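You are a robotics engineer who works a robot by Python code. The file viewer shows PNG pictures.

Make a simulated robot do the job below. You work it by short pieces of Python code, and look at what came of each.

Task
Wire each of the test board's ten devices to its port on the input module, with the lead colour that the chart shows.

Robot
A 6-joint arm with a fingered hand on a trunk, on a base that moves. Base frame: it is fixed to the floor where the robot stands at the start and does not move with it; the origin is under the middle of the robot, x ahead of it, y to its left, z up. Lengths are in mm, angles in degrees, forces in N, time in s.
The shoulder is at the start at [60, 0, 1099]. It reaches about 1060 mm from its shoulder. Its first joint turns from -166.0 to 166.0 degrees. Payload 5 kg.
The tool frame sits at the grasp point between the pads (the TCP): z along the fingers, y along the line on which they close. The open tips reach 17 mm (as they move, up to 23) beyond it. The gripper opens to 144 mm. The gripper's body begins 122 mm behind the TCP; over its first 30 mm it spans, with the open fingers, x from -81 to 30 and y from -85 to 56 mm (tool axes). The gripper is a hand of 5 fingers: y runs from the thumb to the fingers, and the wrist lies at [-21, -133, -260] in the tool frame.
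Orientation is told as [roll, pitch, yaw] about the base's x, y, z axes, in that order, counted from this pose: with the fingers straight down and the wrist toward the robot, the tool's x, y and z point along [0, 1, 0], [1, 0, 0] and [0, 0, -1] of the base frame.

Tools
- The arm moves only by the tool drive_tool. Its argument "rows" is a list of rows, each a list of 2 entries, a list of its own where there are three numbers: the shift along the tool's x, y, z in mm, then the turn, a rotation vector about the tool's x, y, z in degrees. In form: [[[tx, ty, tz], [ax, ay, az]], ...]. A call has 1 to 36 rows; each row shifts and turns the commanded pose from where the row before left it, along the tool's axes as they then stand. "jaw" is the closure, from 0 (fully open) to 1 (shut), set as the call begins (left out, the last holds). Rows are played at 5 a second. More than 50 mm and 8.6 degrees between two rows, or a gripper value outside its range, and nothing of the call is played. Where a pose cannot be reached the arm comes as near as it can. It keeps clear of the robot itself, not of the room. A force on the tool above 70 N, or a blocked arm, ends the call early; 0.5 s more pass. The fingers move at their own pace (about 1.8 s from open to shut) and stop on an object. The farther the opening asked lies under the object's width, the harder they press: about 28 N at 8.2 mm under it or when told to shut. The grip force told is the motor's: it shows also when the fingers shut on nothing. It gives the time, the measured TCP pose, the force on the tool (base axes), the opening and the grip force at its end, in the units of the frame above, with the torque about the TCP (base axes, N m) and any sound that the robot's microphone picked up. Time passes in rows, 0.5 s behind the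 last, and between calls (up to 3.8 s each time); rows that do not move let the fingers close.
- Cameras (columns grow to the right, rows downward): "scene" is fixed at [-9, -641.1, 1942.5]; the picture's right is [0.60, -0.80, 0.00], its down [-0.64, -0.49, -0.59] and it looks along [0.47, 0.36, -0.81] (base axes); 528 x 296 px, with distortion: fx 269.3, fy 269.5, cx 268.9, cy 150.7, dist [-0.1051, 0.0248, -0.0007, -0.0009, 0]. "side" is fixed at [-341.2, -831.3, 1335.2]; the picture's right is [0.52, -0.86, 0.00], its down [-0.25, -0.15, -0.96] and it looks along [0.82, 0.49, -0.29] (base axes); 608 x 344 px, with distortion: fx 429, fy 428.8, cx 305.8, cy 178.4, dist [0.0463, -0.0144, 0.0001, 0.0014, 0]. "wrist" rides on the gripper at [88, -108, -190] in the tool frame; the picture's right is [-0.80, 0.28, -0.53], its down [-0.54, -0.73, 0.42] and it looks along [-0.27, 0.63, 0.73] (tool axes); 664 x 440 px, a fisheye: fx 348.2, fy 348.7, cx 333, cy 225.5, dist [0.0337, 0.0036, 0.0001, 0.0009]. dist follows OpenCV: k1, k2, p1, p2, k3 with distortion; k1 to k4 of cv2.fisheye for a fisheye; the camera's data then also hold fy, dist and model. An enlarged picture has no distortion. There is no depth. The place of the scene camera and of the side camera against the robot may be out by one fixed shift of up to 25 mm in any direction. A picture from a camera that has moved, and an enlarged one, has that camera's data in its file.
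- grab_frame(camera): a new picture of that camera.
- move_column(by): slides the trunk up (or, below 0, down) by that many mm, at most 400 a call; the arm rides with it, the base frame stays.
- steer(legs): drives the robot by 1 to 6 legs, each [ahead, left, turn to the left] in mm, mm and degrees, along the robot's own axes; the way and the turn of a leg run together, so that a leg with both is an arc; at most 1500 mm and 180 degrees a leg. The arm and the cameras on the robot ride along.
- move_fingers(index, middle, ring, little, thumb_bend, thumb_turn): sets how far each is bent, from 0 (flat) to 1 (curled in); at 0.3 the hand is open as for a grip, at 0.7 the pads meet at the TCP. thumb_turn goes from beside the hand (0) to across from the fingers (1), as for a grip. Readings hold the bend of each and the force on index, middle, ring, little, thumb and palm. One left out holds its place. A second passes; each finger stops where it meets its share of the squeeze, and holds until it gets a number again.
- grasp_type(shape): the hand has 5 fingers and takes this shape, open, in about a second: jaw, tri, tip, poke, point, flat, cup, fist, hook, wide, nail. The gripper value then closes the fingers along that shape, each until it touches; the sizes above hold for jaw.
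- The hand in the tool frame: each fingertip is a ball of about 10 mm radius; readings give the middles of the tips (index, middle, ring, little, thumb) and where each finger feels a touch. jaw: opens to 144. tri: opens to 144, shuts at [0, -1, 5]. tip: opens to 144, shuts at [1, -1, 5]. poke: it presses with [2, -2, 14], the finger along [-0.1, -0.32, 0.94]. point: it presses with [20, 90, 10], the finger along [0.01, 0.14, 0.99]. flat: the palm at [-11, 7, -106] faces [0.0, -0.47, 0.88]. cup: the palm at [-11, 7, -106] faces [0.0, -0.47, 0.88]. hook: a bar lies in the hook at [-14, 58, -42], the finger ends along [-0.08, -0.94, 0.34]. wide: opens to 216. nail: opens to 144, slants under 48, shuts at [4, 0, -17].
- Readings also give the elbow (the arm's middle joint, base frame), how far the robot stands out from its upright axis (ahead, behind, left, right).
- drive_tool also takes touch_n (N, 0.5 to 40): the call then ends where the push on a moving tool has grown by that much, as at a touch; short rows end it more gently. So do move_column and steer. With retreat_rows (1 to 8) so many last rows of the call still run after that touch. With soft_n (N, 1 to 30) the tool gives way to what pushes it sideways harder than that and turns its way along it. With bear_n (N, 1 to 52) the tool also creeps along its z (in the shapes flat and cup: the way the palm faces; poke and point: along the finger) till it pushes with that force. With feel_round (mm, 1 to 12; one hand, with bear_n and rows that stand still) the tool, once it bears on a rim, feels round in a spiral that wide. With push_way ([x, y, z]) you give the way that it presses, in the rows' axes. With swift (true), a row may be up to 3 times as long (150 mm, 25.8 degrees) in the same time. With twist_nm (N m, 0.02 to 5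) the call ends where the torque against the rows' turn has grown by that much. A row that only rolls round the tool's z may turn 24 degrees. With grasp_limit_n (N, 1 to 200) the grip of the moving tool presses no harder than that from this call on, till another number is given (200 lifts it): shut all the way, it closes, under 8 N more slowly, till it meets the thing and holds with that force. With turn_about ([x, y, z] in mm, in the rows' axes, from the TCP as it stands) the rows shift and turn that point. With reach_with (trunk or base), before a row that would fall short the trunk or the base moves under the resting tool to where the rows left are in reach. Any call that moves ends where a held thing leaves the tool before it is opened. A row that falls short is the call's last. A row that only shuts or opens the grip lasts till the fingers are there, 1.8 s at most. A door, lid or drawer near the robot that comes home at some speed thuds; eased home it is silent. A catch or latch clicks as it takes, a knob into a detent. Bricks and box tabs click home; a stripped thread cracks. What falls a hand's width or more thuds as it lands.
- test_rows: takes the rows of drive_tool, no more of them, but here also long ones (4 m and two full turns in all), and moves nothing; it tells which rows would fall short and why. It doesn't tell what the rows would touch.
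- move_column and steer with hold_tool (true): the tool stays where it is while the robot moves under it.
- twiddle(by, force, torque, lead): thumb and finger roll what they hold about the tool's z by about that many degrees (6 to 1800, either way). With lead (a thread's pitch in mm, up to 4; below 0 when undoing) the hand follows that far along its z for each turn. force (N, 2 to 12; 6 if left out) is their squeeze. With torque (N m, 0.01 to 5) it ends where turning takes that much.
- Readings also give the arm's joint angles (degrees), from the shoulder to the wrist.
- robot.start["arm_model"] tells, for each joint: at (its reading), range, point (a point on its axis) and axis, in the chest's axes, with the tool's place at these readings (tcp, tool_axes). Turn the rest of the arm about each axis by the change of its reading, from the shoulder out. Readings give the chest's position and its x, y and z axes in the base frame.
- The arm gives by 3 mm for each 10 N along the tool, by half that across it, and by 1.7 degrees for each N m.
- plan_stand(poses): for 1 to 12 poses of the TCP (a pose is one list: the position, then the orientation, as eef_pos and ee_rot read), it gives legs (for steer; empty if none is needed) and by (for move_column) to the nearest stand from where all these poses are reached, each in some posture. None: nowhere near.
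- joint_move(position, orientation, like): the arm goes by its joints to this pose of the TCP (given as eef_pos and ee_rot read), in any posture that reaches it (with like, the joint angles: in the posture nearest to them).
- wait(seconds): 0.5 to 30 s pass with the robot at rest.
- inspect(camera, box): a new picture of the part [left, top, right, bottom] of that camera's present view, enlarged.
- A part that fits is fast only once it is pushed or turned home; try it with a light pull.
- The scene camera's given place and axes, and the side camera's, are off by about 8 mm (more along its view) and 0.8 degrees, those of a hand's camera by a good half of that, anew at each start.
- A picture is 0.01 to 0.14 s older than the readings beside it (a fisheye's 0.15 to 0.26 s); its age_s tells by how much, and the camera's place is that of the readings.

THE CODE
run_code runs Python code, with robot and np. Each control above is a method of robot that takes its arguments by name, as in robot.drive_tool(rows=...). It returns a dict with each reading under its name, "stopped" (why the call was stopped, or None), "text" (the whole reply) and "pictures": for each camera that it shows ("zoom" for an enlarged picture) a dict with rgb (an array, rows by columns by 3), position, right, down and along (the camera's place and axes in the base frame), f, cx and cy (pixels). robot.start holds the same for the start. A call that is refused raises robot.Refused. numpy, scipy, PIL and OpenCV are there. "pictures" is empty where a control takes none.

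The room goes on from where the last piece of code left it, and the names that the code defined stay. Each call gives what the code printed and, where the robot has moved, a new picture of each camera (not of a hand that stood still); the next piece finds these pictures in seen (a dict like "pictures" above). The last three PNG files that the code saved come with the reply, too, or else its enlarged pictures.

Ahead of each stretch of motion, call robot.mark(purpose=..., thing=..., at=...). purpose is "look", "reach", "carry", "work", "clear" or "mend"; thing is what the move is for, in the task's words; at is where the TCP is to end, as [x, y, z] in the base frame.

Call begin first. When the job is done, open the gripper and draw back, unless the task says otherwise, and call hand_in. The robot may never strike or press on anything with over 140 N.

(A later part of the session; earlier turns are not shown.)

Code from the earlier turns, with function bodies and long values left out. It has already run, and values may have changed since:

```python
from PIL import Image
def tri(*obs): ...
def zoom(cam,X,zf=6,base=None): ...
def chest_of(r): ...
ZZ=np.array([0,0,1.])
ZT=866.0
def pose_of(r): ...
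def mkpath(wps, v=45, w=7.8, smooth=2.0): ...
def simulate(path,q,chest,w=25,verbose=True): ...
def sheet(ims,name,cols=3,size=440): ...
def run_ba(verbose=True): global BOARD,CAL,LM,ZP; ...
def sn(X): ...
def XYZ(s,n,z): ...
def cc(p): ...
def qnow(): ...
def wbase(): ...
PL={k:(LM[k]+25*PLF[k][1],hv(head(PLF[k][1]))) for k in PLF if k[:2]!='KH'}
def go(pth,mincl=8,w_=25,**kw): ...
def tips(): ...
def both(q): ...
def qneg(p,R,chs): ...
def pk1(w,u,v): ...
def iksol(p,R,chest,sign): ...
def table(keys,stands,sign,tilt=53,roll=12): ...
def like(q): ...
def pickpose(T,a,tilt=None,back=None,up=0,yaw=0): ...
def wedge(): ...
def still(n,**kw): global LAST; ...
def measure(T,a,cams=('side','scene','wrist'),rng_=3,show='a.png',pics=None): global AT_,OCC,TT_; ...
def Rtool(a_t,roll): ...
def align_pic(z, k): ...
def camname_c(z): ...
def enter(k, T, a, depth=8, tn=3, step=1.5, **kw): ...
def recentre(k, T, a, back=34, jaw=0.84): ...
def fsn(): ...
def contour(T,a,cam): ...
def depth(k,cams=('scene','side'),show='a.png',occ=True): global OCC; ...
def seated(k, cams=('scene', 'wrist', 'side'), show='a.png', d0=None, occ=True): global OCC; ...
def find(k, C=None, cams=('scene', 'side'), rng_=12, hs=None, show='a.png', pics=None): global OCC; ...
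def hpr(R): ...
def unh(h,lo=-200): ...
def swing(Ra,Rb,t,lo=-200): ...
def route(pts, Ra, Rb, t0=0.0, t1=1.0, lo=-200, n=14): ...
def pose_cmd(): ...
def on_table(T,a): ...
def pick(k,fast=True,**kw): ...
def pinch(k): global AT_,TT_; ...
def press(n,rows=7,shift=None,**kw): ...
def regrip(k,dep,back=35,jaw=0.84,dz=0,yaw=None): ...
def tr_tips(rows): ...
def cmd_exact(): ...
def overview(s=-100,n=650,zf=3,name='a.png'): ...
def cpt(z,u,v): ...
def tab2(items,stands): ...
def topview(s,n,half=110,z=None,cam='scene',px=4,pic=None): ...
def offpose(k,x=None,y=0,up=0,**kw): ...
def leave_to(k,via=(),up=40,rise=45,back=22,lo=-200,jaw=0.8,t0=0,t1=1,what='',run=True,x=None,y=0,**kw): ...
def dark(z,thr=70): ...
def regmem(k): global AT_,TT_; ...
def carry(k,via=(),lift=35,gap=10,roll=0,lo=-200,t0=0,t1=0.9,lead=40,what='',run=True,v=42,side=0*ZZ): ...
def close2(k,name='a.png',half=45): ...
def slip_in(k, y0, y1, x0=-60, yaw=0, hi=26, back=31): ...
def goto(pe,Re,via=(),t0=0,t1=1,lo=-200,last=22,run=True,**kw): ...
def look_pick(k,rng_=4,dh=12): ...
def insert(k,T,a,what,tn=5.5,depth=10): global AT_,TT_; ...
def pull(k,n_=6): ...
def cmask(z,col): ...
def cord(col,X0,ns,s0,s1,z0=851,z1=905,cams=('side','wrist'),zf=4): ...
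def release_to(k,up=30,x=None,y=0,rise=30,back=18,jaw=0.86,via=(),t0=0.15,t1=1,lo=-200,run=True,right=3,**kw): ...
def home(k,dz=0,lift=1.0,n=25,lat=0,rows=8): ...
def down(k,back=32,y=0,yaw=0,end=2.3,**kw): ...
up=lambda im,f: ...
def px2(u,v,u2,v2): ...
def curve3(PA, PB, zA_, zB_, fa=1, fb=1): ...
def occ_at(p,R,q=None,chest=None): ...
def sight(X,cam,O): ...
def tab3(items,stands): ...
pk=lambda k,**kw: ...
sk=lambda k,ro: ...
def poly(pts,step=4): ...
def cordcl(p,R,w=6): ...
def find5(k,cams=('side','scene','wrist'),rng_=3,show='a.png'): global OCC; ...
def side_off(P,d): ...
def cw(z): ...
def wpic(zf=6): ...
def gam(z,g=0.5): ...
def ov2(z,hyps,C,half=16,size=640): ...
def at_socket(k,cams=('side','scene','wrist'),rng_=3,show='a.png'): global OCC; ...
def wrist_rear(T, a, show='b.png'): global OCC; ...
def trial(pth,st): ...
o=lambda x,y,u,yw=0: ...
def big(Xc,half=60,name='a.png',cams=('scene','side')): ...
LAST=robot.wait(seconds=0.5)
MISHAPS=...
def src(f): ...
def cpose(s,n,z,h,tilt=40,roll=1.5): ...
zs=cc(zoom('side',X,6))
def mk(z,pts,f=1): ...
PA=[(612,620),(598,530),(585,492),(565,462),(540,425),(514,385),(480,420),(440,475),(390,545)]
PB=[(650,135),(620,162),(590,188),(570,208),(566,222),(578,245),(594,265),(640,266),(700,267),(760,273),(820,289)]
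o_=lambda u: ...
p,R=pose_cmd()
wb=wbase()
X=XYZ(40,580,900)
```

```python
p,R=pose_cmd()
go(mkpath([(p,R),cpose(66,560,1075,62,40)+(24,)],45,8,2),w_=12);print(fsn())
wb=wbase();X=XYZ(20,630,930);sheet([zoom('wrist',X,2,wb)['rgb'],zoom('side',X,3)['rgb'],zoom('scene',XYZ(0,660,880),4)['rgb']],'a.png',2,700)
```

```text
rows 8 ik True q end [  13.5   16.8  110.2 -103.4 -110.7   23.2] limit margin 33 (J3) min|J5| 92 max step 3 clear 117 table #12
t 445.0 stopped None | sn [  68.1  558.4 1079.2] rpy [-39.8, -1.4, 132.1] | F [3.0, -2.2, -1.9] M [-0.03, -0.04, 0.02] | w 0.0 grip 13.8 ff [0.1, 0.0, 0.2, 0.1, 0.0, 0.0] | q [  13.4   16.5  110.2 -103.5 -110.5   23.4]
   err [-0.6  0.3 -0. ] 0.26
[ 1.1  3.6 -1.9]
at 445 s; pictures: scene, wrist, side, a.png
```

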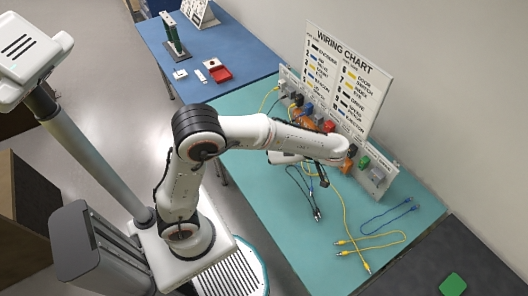

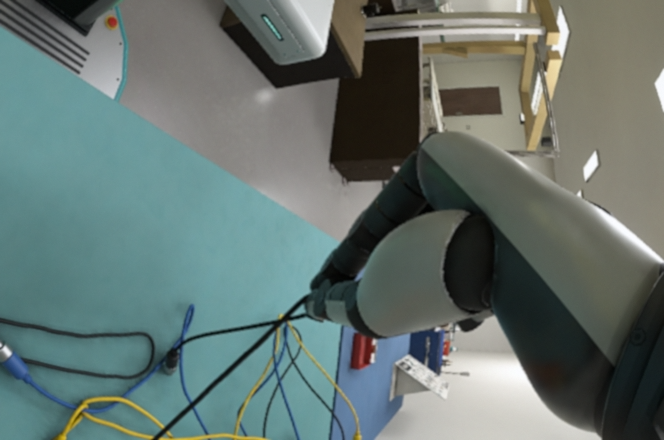

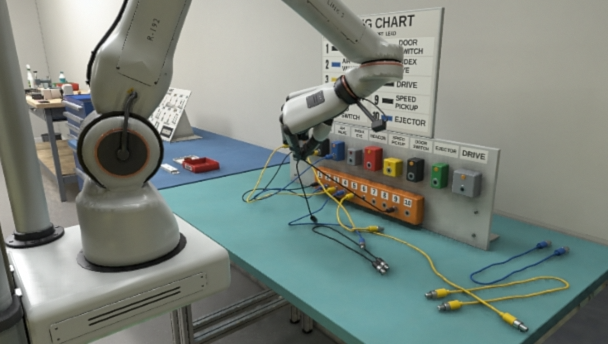

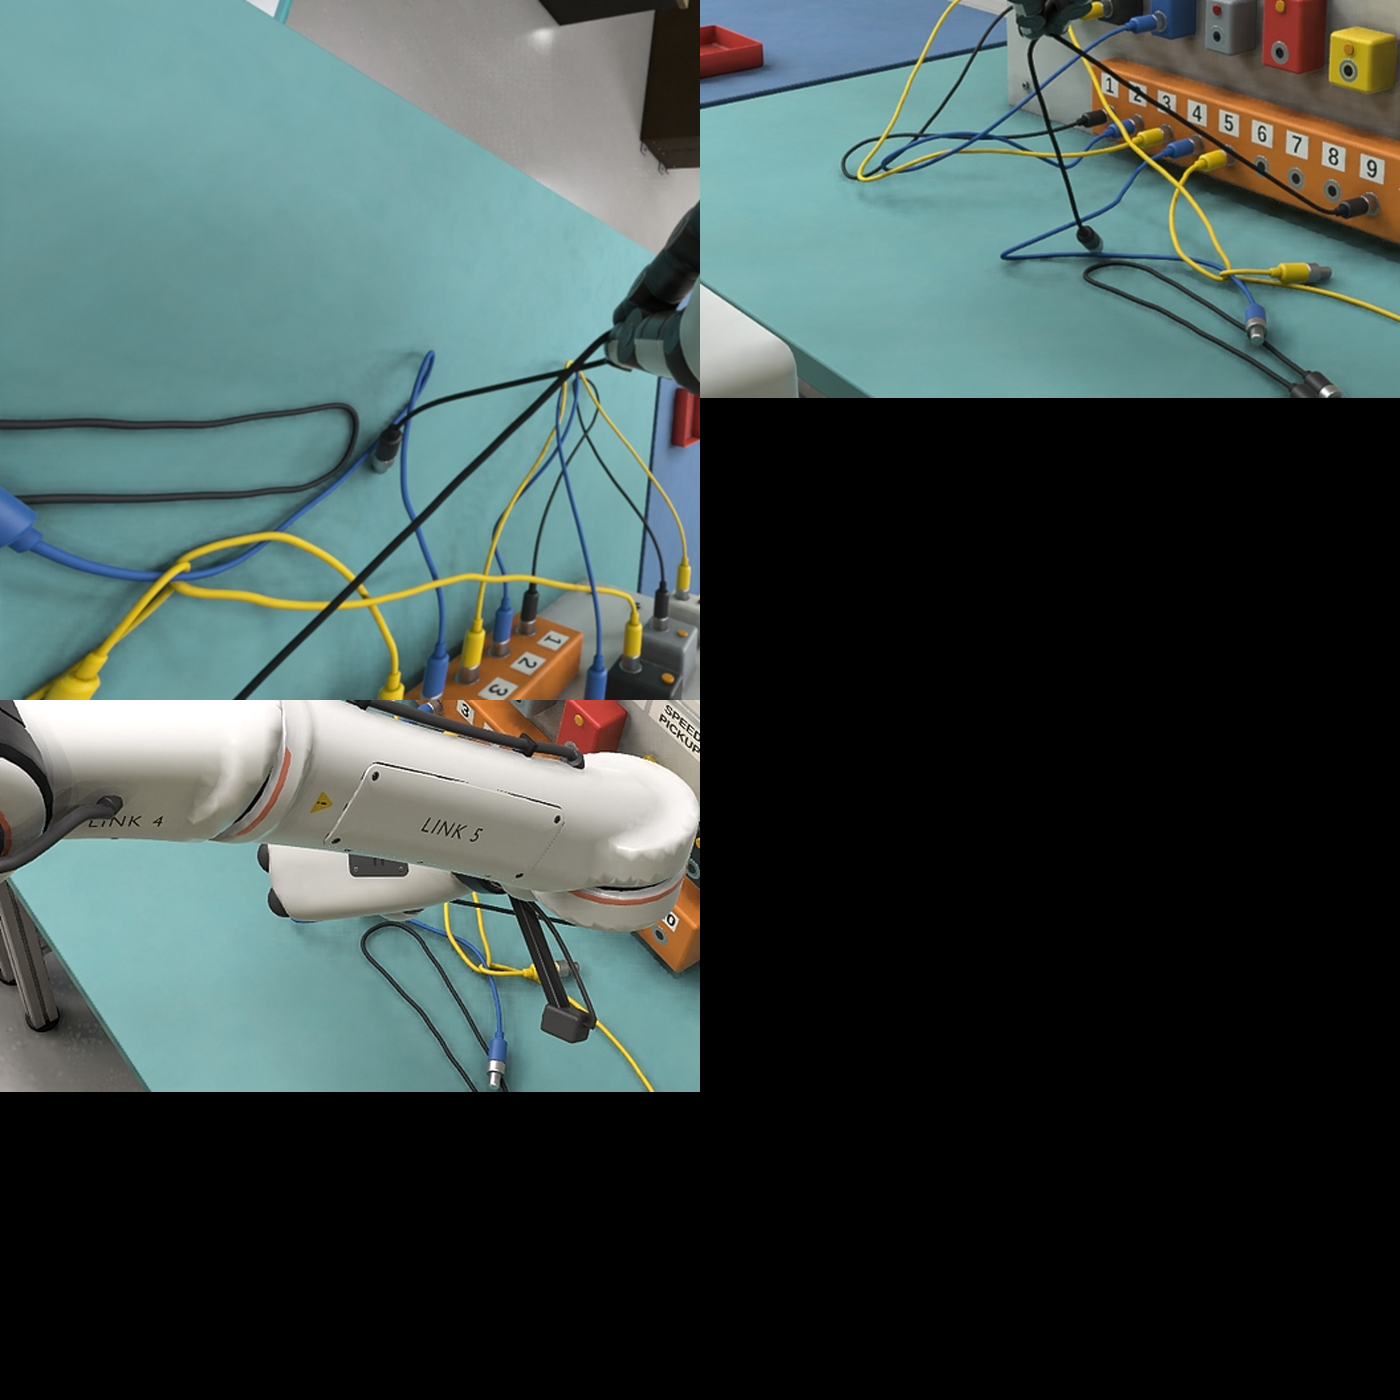

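```python
MISHAPS.append('black P9 cord went taut (~4 N) while its plug was drawn out of the blue coil')
p,R=pose_cmd()
robot.mark(purpose='mend',thing='black lead (speed pickup, port 9): lay its loop down',at=cpose(112,520,878,66,40)[0].round().tolist())
go(mkpath([(p,R),cpose(75,560,1040,62,40)+(20,),cpose(100,525,940,64,40)+(26,),cpose(112,520,880,66,40)+(16,)],45,8,2),w_=12);print(fsn())
wb=wbase();X=XYZ(40,620,870);sheet([zoom('wrist',X,2,wb)['rgb'],zoom('side',X,3.5)['rgb']],'a.png',2,760)
```

```text
rows 12 ik True q end [  19.2   37.3  113.9 -117.7  -90.2   -6.1] limit margin 31 (J3) min|J5| 90 max step 4 clear 61 table #12
t 447.8 stopped None | sn [116.1 517.9 883.8] rpy [-40.0, -1.7, 136.4] | F [0.0, 0.1, -0.4] M [0.0, -0.01, 0.01] | w 0.0 grip 6.2 ff [0.0, 0.1, 0.0, 0.0, 0.1, 0.0] | q [  19.3   37.7  113.3 -117.7  -90.7   -5.9]
   err [ 1.3 -0.4 -0.4] 0.26
[-0.1 -0.  -0.4]
at 448 s; pictures: scene, wrist, side, a.png
```

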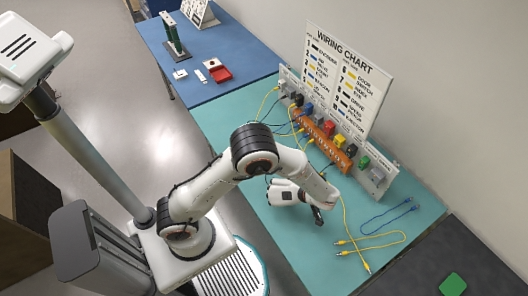

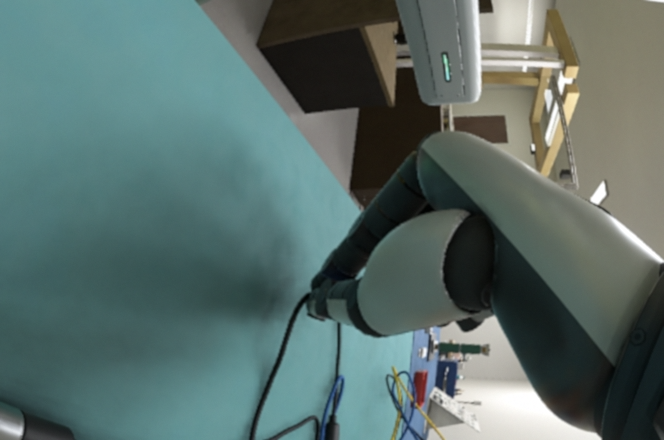

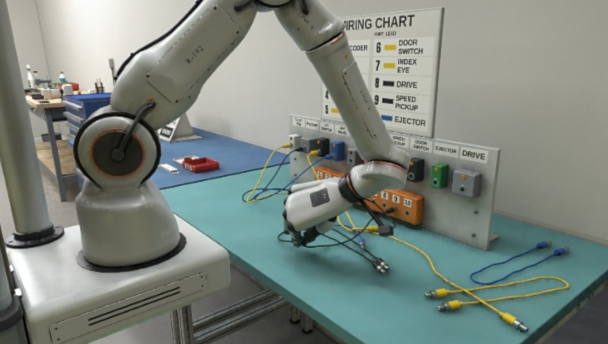

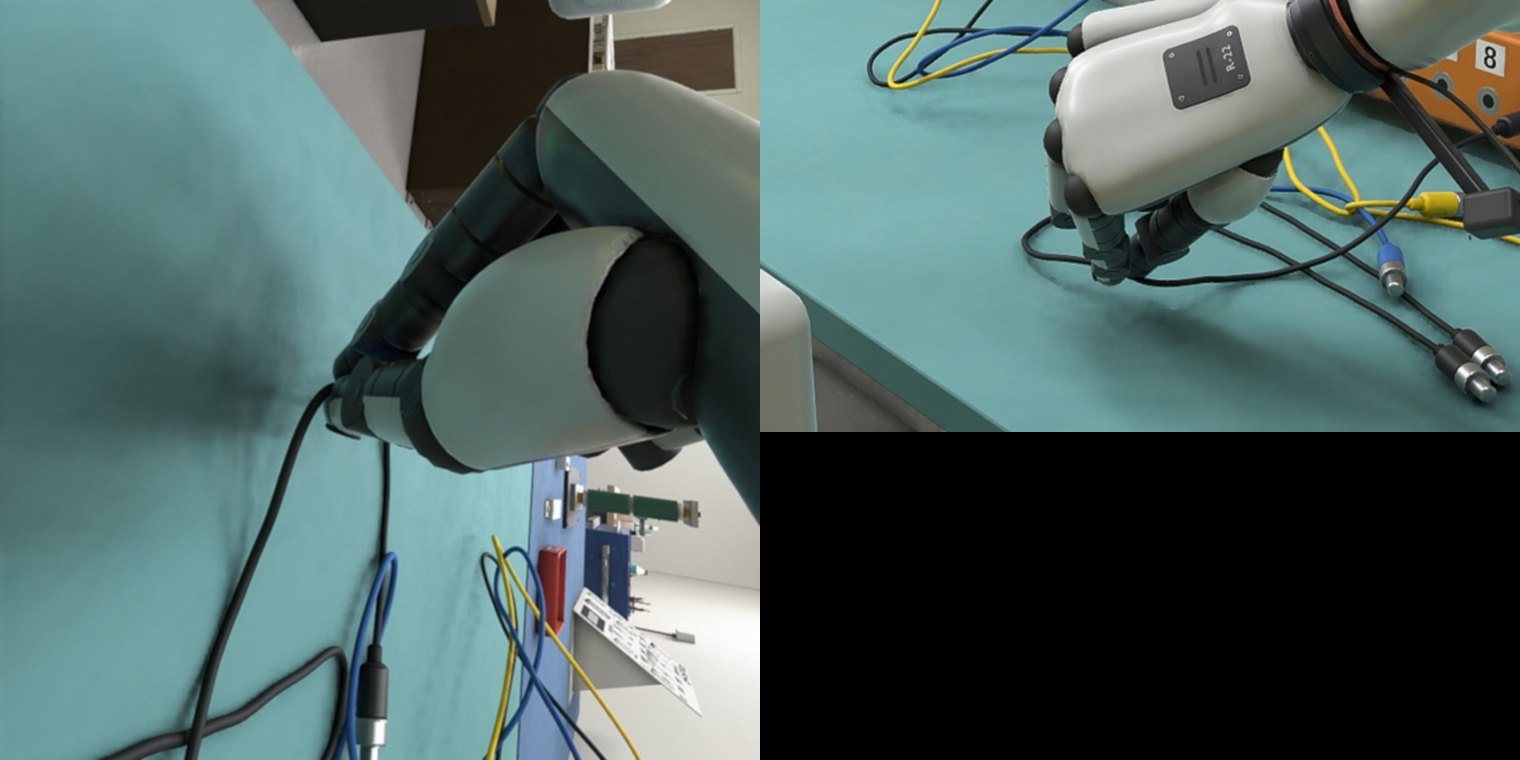

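```python
ims=find('KAb',C=XYZ(-10,660,ZP),cams=('wrist','scene'),hs=range(-36,40,8),rng_=20)
```

```text
KAb tip [ -7.  681.4 857.4] heading 12.2 score 0.23
at 448 s; pictures: a.png
```

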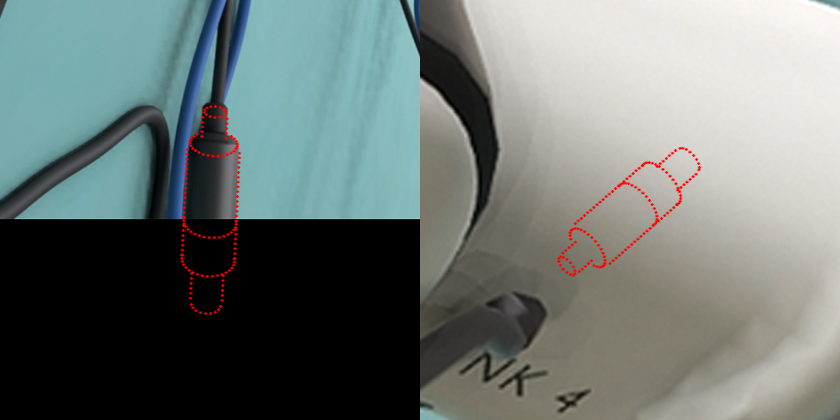

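```python
tab3([pk('KAb',yaw=y_,tilt=t_) for y_,t_ in ((0,55),(15,55),(0,45),(10,45))],[(151,72,1176)])
p,R=pose_cmd();pe,Re=offpose('KAb',-45,0,45,yaw=12)
wps=[(p,R),(p+[0,0,-4],R,2),(p+[0,0,3],R,4),(p+[0,0,45],R,18)]+route([p+[0,0,45],pe+[0,0,25]],R,Re,0.05,1)[1:]+[(pe,Re,15)]
pth=mkpath(wps,45,8,2);simulate(pth,qnow(),chest_of(LAST),12);print(len(pth))
```

```text
(151, 72, 1176) KAb[133|-43 -70 -38] c24 v13/42 KAb[124|-66 -72 -29] c24 v-22/38 KAb[130|-56 -59 -24] c36 v13/74 KAb[124|-71 -63 -18] c36 v-13/74
rows 17 ik True q end [  9.   32.9 130.7 -64.9 -71.7 -27.7] limit margin 16 (J3) min|J5| 72 max step 9 clear 58 table #12
18
at 448 s; pictures: none, as the robot has not moved
```

```python
robot.mark(purpose='mend',thing='black lead (speed pickup, port 9) plug: take it out of the blue hairpin',at=pickpose(*PL['KAb'])[0].round().tolist())
go(pth,w_=14,jaw=0.84)
ims=find('KAb',cams=('wrist','side','scene'),hs=range(-20,40,6),rng_=10,show='b.png')
wb=wbase();X=XYZ(-5,640,857);sheet([zoom('wrist',X,2.5,wb)['rgb'],zoom('side',X,5)['rgb'],zoom('scene',X,5)['rgb']],'a.png',2,760)
```

```text
rows 17 ik True q end [  9.   32.9 130.7 -64.9 -71.7 -27.7] limit margin 16 (J3) min|J5| 72 max step 9 clear 58 table #12
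t 452.2 stopped None | sn [  3.4 635.4 905.9] rpy [-55.3, -1.6, 94.2] | F [0.1, -0.2, 1.2] M [0.0, -0.02, 0.0] | w 25.3 grip 0.1 ff [0.0, 0.0, 0.0, 0.0, 0.0, 0.1] | q [  9.1  33.  130.4 -64.6 -72.1 -27.7]
   err [-0.4  2.  -1.5] 0.37
  KAb tip [ -6.5 683.  857.4] heading 9.1 score 0.33
at 452 s; pictures: scene, wrist, side, b.png, a.png
```

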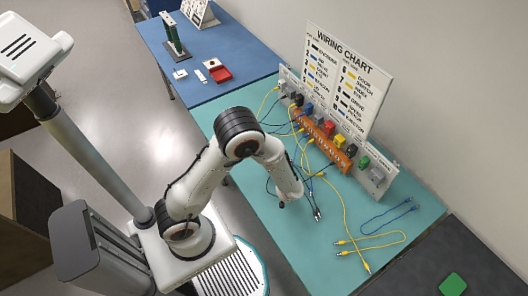

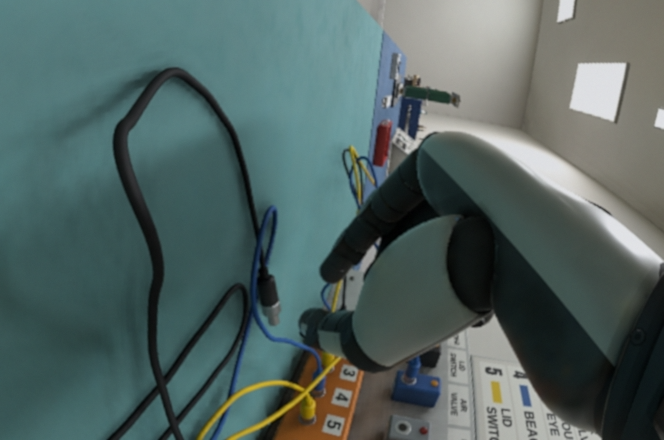

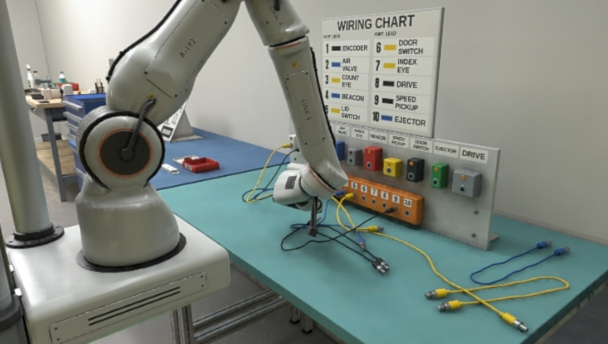

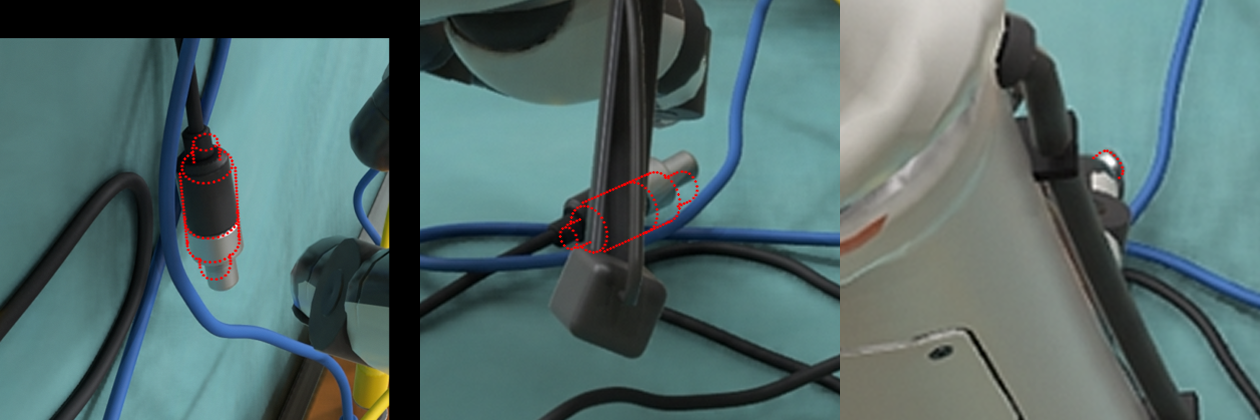

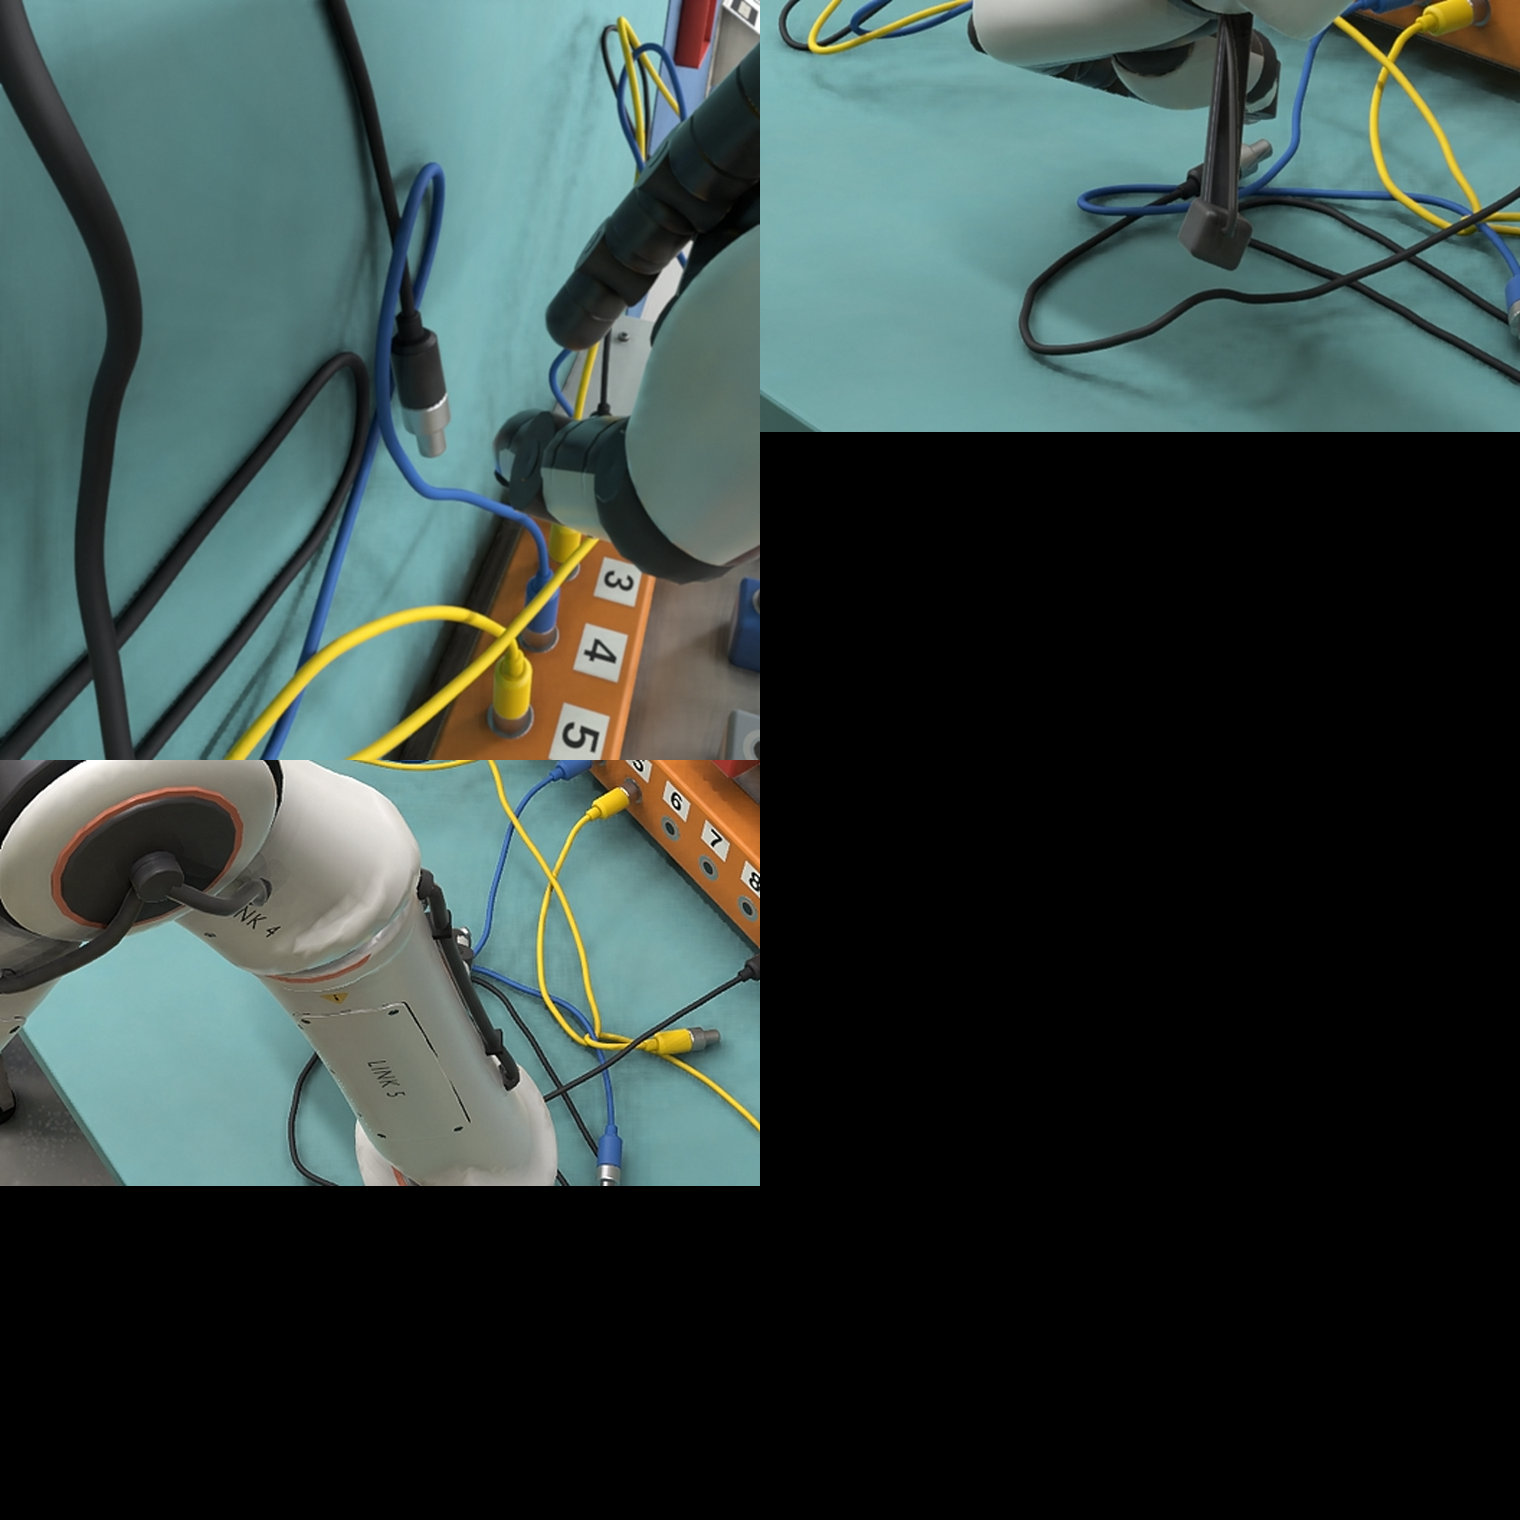

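```python
wb=wbase();X=XYZ(50,540,860)
zw=cw(zoom('wrist',X,1.6,wb));zs=cc(zoom('side',X,6));zc=cc(zoom('scene',X,6))
for z,nm in ((zw,'a.png'),(zs,'b.png'),(zc,'c.png')): Image.fromarray(mk(z,[],1.5)).save(nm)
```

```text
at 452 s; pictures: a.png, b.png, c.png
```

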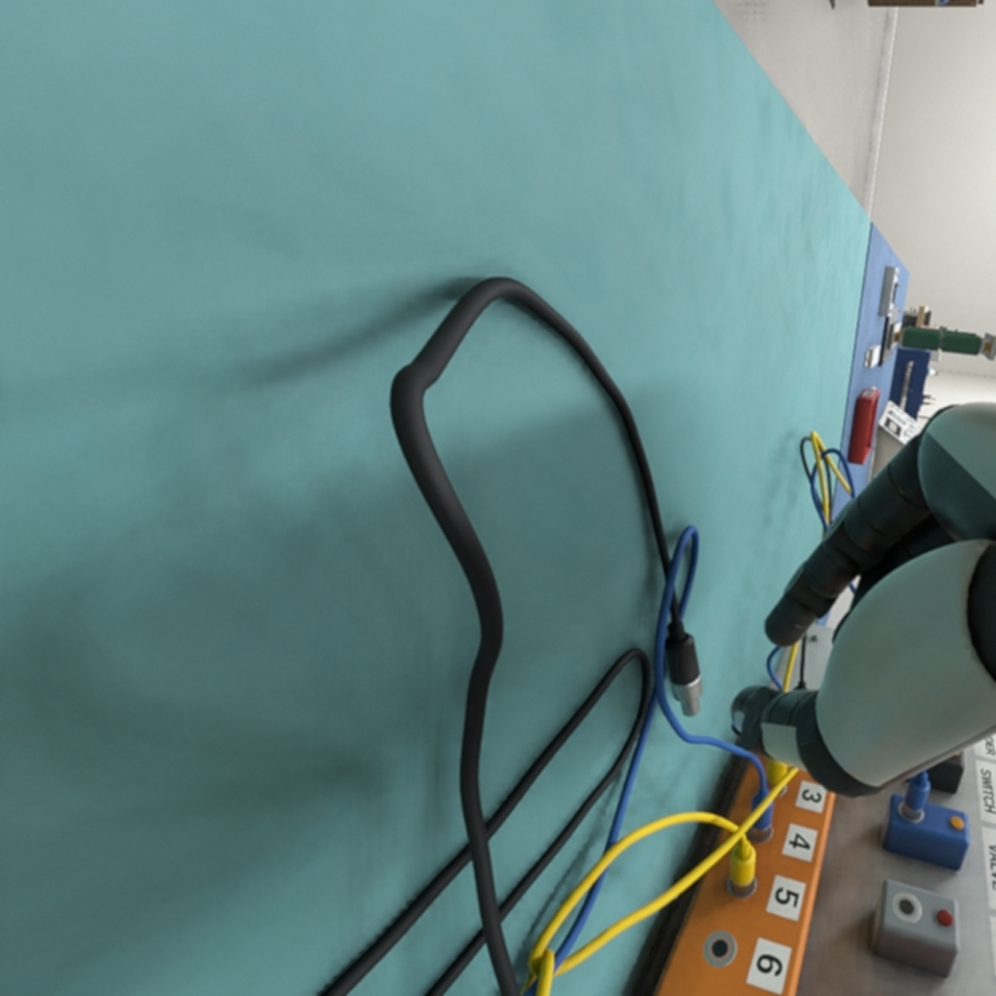

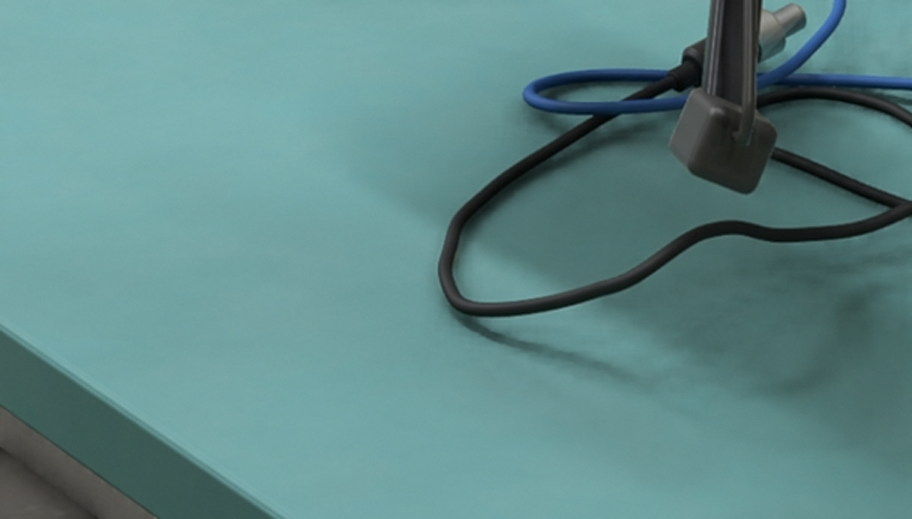

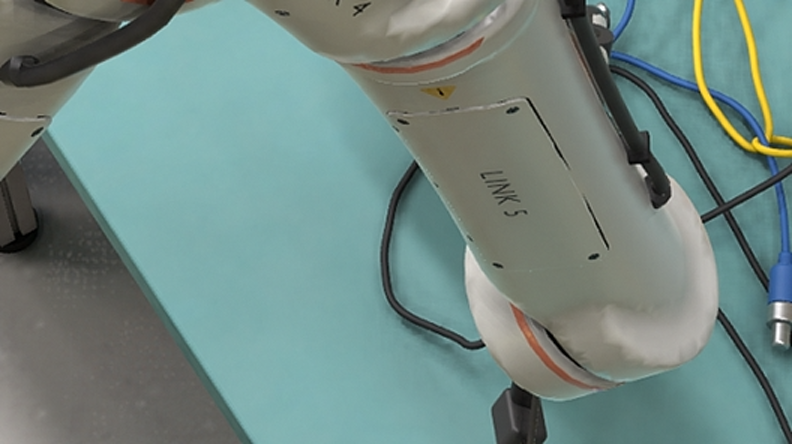

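```python
PS=[(672,82),(600,120),(540,155),(490,190),(460,220),(447,260),(450,290),(470,308),(520,308),(570,298),(625,281),(660,258),(700,233),(735,227),(780,235),(840,231),(905,212)]
PW=[(676,625),(660,540),(640,460),(620,400),(580,345),(540,305),(503,288),(470,307),(440,345),(410,385),(412,440),(445,510),(480,580),(490,630),(475,720),(472,800),(485,900)]
curve3(PW,PS,zw,zs,1.5,1.5)
PC=[(415,167),(395,200),(385,260),(392,297),(410,315),(440,330),(470,345)]
curve3(PC,PS,zc,zs,1.5,1.5)
PL['KAb']=(PL['KAb'][0]+[0,0,5],PL['KAb'][1]);find5('KAb',cams=('side','wrist'),rng_=5)
```

```text
[ 364.  363. 1017.] 0.1 | [-20. 599. 839.] 0.1 | [ -1. 554. 840.] 0.0 | [ 30. 524. 849.] 0.1 | [ 52. 505. 850.] 0.1 | [ 74. 495. 854.] 0.0 | [ 93. 491. 860.] 0.1 | [111. 494. 867.] 0.0 | [127. 498. 876.] 0.0 | [142. 501. 886.] 0.0 | [150. 505. 892.] 0.1 | [148. 513. 893.] 0.0 | [141. 527. 889.] 0.0 | [136. 539. 885.] 0.1 | [233. 440. 984.] 0.1 | [226. 437. 979.] 0.0 | [222. 429. 974.] 0.1 | 
[ 19. 544. 854.] 0.1 | [ 29. 526. 852.] 0.0 | [ 60. 500. 861.] 0.0 | [ 93. 484. 890.] 0.0 | [113. 481. 907.] 0.0 | [110. 500. 866.] 0.0 | [129. 505. 876.] 0.1 | 
  KAb [ -1.7 682.5 861.8] heading 0.5 pitch 9.6 [0.16, 0.54] body [ -1.4 650.9 856.5]
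at 452 s; pictures: a.png
```

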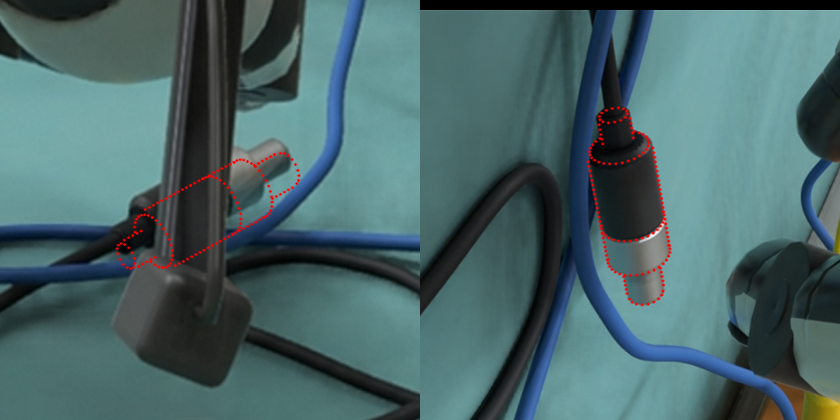

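```python
items=[('Q0',cpose(105,496,862,104,28),XYZ(105,496,862)),('Qup',cpose(60,590,1135,104,28),XYZ(20,610,900)),('Ql',cpose(30,560,1085,125,28),XYZ(-10,530,860)),('Qe',cpose(150,460,875,100,28),XYZ(-60,520,860))]
tab3(items,[(151,72,1176)])
pe,Re=cpose(105,496,895,104,28)
robot.mark(purpose='mend',thing='black lead (speed pickup, port 9): free it from the blue coil',at=cpose(105,496,860,104,28)[0].round().tolist())
goto(pe,Re,via=[XYZ(15,615,935)],t0=0.03,t1=0.9,last=15,w_=14,jaw=0.84)
wb=wbase();X=XYZ(105,496,865)
zw=cw(zoom('wrist',X,2.5,wb));zs=cc(zoom('side',X,6));zc=cc(zoom('scene',X,6))
for z,nm in ((zw,'a.png'),(zs,'b.png'),(zc,'c.png')): Image.fromarray(mk(z,[X],1.5)).save(nm)
```

```text
(151, 72, 1176) Q0[104|-140 -96 -2] c50 v71/178 Qup[76|-94 -159 50]! c59 v83/189 Ql[81|-114 -147 26] c75 v78/147 Qe[112|-143 -93 -5] c63 v-6/124
rows 15 ik True q end [   2.4   36.8  105.6 -138.4 -100.1   -0.4] limit margin 17 (J3) min|J5| 72 max step 9 clear 67 table #25
t 455.5 stopped None | sn [107.2 497.4 902.2] rpy [-27.8, -1.4, 174.2] | F [0.1, 0.0, 0.0] M [-0.01, -0.01, 0.03] | w 25.3 grip 0.1 ff [0.0, 0.0, 0.0, 0.0, 0.0, 0.0] | q [   2.4   36.3  105.7 -138.4 -100.3   -0.2]
   err [-0.1  1.2  2.4] 0.23
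at 456 s; pictures: scene, wrist, side, a.png, b.png, c.png
```

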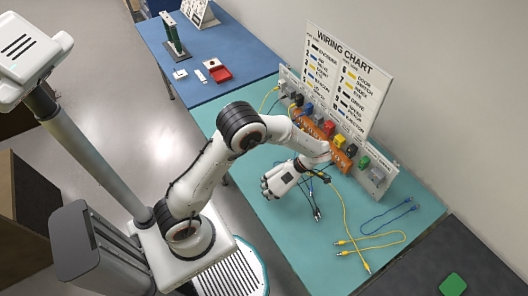

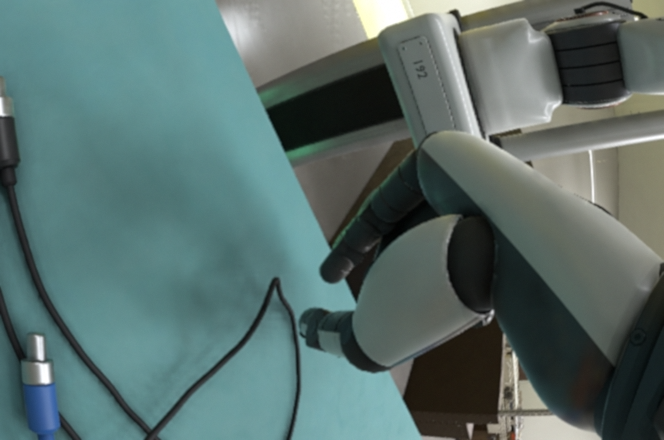

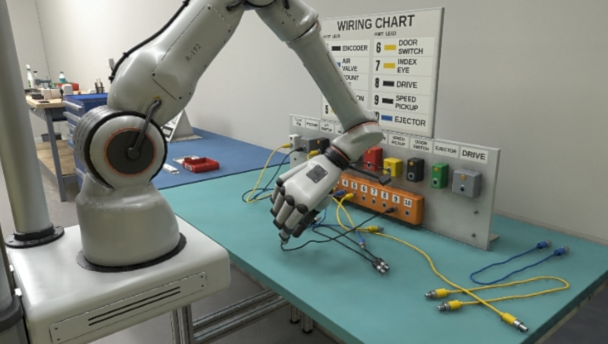

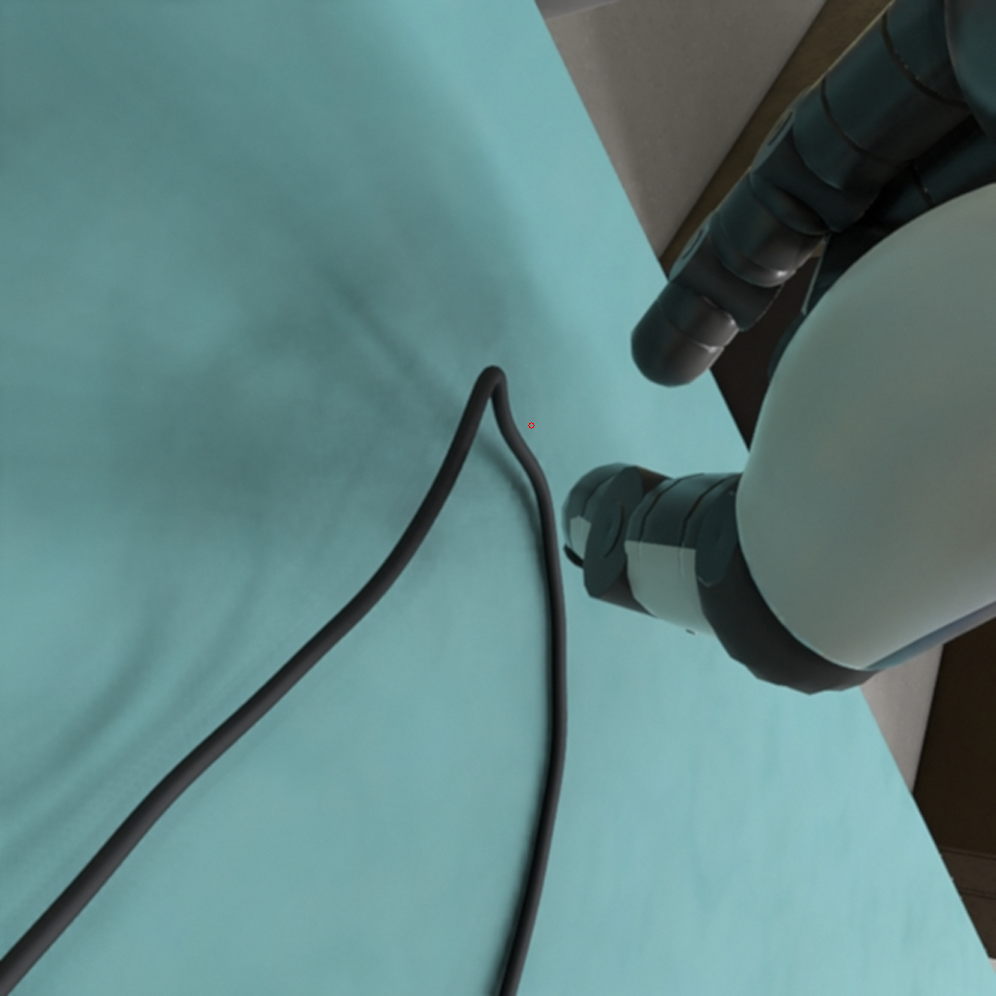

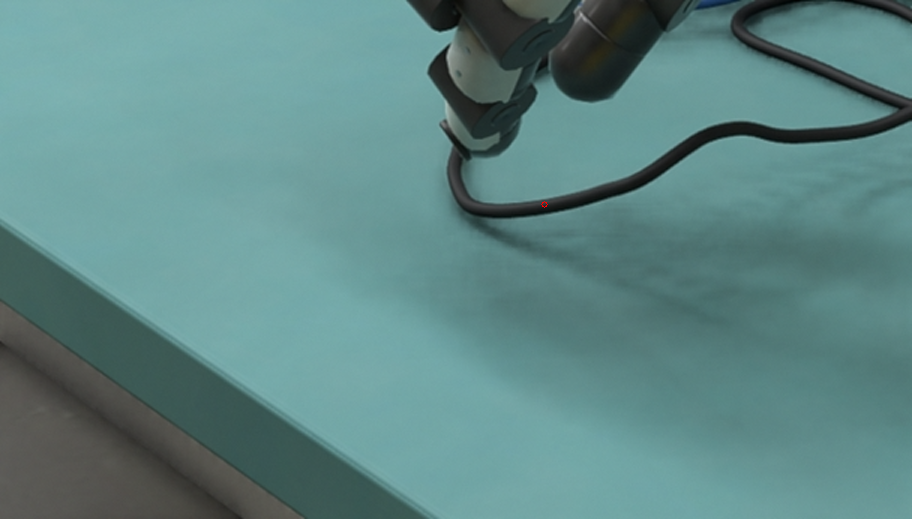

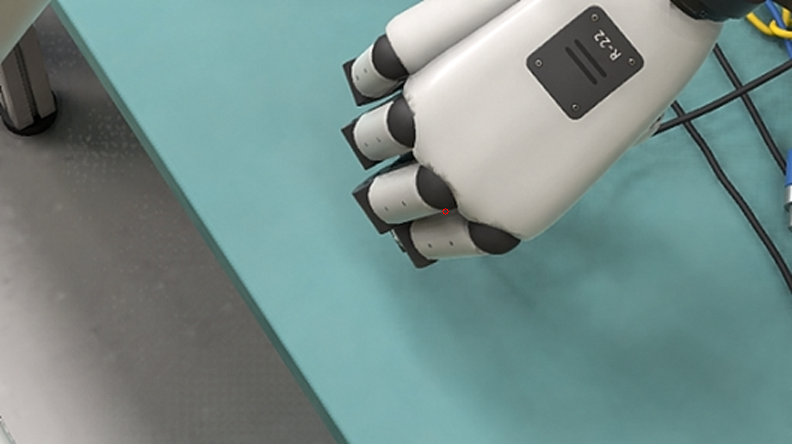

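```python
PS=[(456,160),(456,182),(466,204),(490,211),(540,205),(590,195),(635,181),(665,163),(700,139),(735,129),(780,135),(840,133),(905,115)]
PW=[(556,600),(547,520),(535,472),(518,445),(504,420),(499,395),(493,375),(478,405),(460,450),(435,500),(400,555),(350,617),(260,702)]
curve3(PW,PS,zw,zs,1.5,1.5)
curve3(PS,PW,zs,zw,1.5,1.5)
```

```text
[ 53. 505. 850.] 0.0 | [ 72. 496. 852.] 0.0 | [ 89. 496. 858.] 0.0 | [103. 501. 863.] 0.0 | [115. 506. 869.] 0.0 | [125. 508. 874.] 0.0 | [136. 515. 884.] 0.0 | [137. 525. 886.] 0.0 | [131. 532. 883.] 0.0 | [127. 541. 880.] 0.0 | [123. 551. 876.] 0.0 | [120. 563. 870.] 0.1 | [121. 582. 865.] 0.0 | 
[ 54. 506. 854.] 2.3 | [ 54. 504. 850.] 0.0 | [ 69. 496. 851.] 0.1 | [ 82. 495. 855.] 0.0 | [ 99. 499. 861.] 0.0 | [113. 505. 868.] 0.0 | [127. 509. 876.] 0.0 | [134. 514. 882.] 0.0 | [138. 522. 887.] 0.0 | [127. 544. 880.] 0.0 | [120. 565. 869.] 0.1 | [123. 583. 866.] 1.0 | [137. 590. 878.] 5.4 |
at 456 s; pictures: none, as the robot has not moved
```

```python
p,R=pose_cmd();o_=lambda u:cpose(103.5,500.5,ZT+9.3+u,106,28,3)
go(mkpath([(p,R),o_(16)+(12,),o_(6)+(6,),o_(2.6)+(3,)],45,8,1),touch_n=5);tips()
p,R=pose_of(LAST);still(5,jaw=1.0,grasp_limit_n=14,bear_n=3,push_way=(R.T@-ZZ).round(4).tolist());tips()
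wb=wbase();X=XYZ(104,500,862);i1=[zoom('wrist',X,4,wb)['rgb'],zoom('side',X,6)['rgb']]
sheet(i1,'a.png',2,640)
```

```text
rows 6 ik True q end [   1.4   42.5  102.2 -139.9  -99.    -1.4] limit margin 24 (J4) min|J5| 99 max step 2 clear 49 table #12
t 457.9 stopped stopped in row 6: the force on the tool changed by as much as was asked; the commanded pose now lies on the row's line, as far along as the tool got | sn [106.8 500.  869.2] rpy [-28.0, -2.8, 176.1] | F [-0.5, 0.0, -0.1] M [-0.01, -0.05, -0.02] | w 25.4 grip 0.1 ff [0.0, 0.1, 0.0, 0.0, 0.7, 0.0] | q [   1.6   41.9  102.6 -139.9  -99.    -1.4]
   err [ 1.  -0.9  2.6] 0.24
   touch [None, None, None, None, [4.7, -27.1, 16.3]]
   tips [ 0.8 20.3  3.9] [ -0.6 -23.    4.3] height [16.5 14.7]
t 460.9 stopped None | sn [106.6 500.3 869. ] rpy [-28.0, -2.8, 176.1] | F [1.0, 0.9, 4.4] M [0.03, -0.05, 0.0] | w 0.1 grip 14.1 ff [0.1, 0.1, 0.0, 0.1, 3.1, 0.0] | q [   1.6   41.9  102.6 -139.9  -98.9   -1.5]
   touch [None, None, None, None, [4.3, -14.9, 18.4]]
   tips [2.4 7.2 5.5] [-0.7 -9.5  6.1] height [13.5 13.6]
at 461 s; pictures: scene, wrist, side, a.png
```

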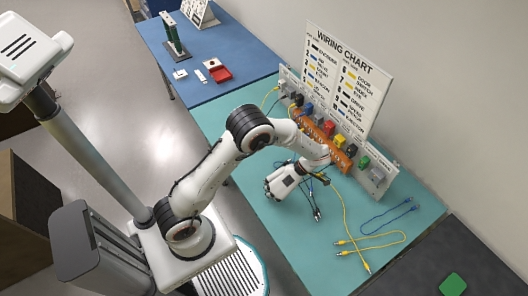

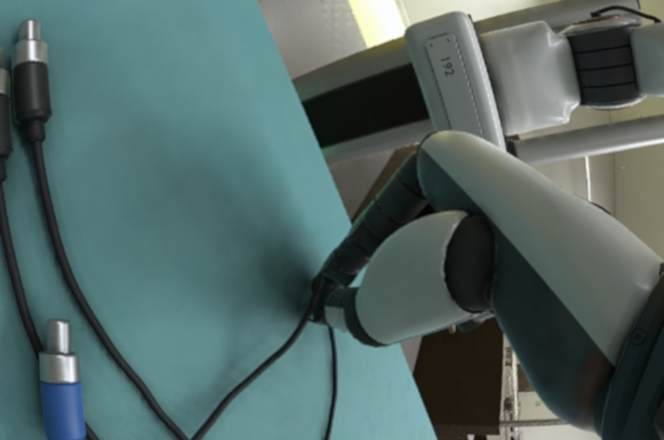

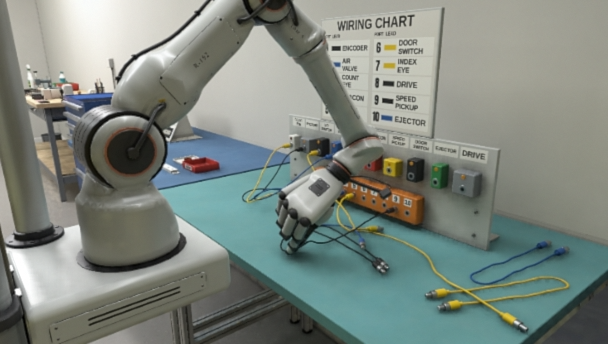

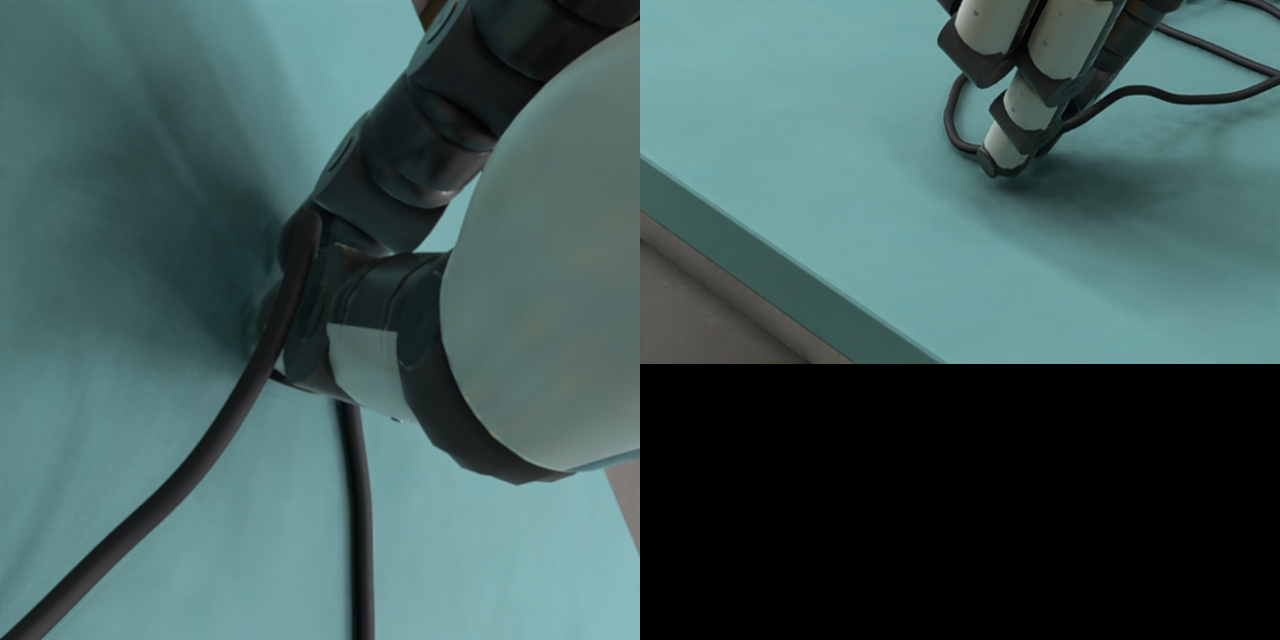

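```python
p,R=pose_cmd()
go(mkpath([(p,R),(p+[0,0,12],R,8),cpose(90,520,925,104,32)+(22,)],45,8,2),w_=12);tips();print(fsn())
wb=wbase();X=XYZ(70,540,900);sheet([zoom('wrist',X,2.5,wb)['rgb'],zoom('side',X,4)['rgb']],'a.png',2,700)
items=[('Qup%d/%d'%(h,t),cpose(55,590,1120,h,t),XYZ(20,610,900)) for h,t in ((90,45),(104,45),(120,50),(130,55))]
tab3(items,[(151,72,1176)])
```

```text
rows 7 ik True q end [   2.4   37.4  100.  -131.5 -109.     2.2] limit margin 24 (J4) min|J5| 99 max step 3 clear 50 table #12
t 462.7 stopped None | sn [ 92.  519.4 930. ] rpy [-31.8, -1.8, 174.4] | F [0.4, 0.4, 0.5] M [-0.03, 0.01, 0.0] | w 0.1 grip 6.6 ff [0.0, 0.0, 0.0, 0.0, 0.0, 0.0] | q [   2.2   37.4   99.7 -131.4 -109.7    2.8]
   err [-0.7 -0.9  0.4] 0.4
   tips [1.9 8.1 6.6] [-0.7 -9.5  6.1] height [73.8 75. ]
[-0.5  0.2  0.5]
(151, 72, 1176) Qup90/45[84|-89 -147 35] c82 v54/189 Qup104/45[76|-74 -171 50]! c44 v48/189 Qup120/50 NONE Qup130/55 NONE
at 463 s; pictures: scene, wrist, side, a.png
```

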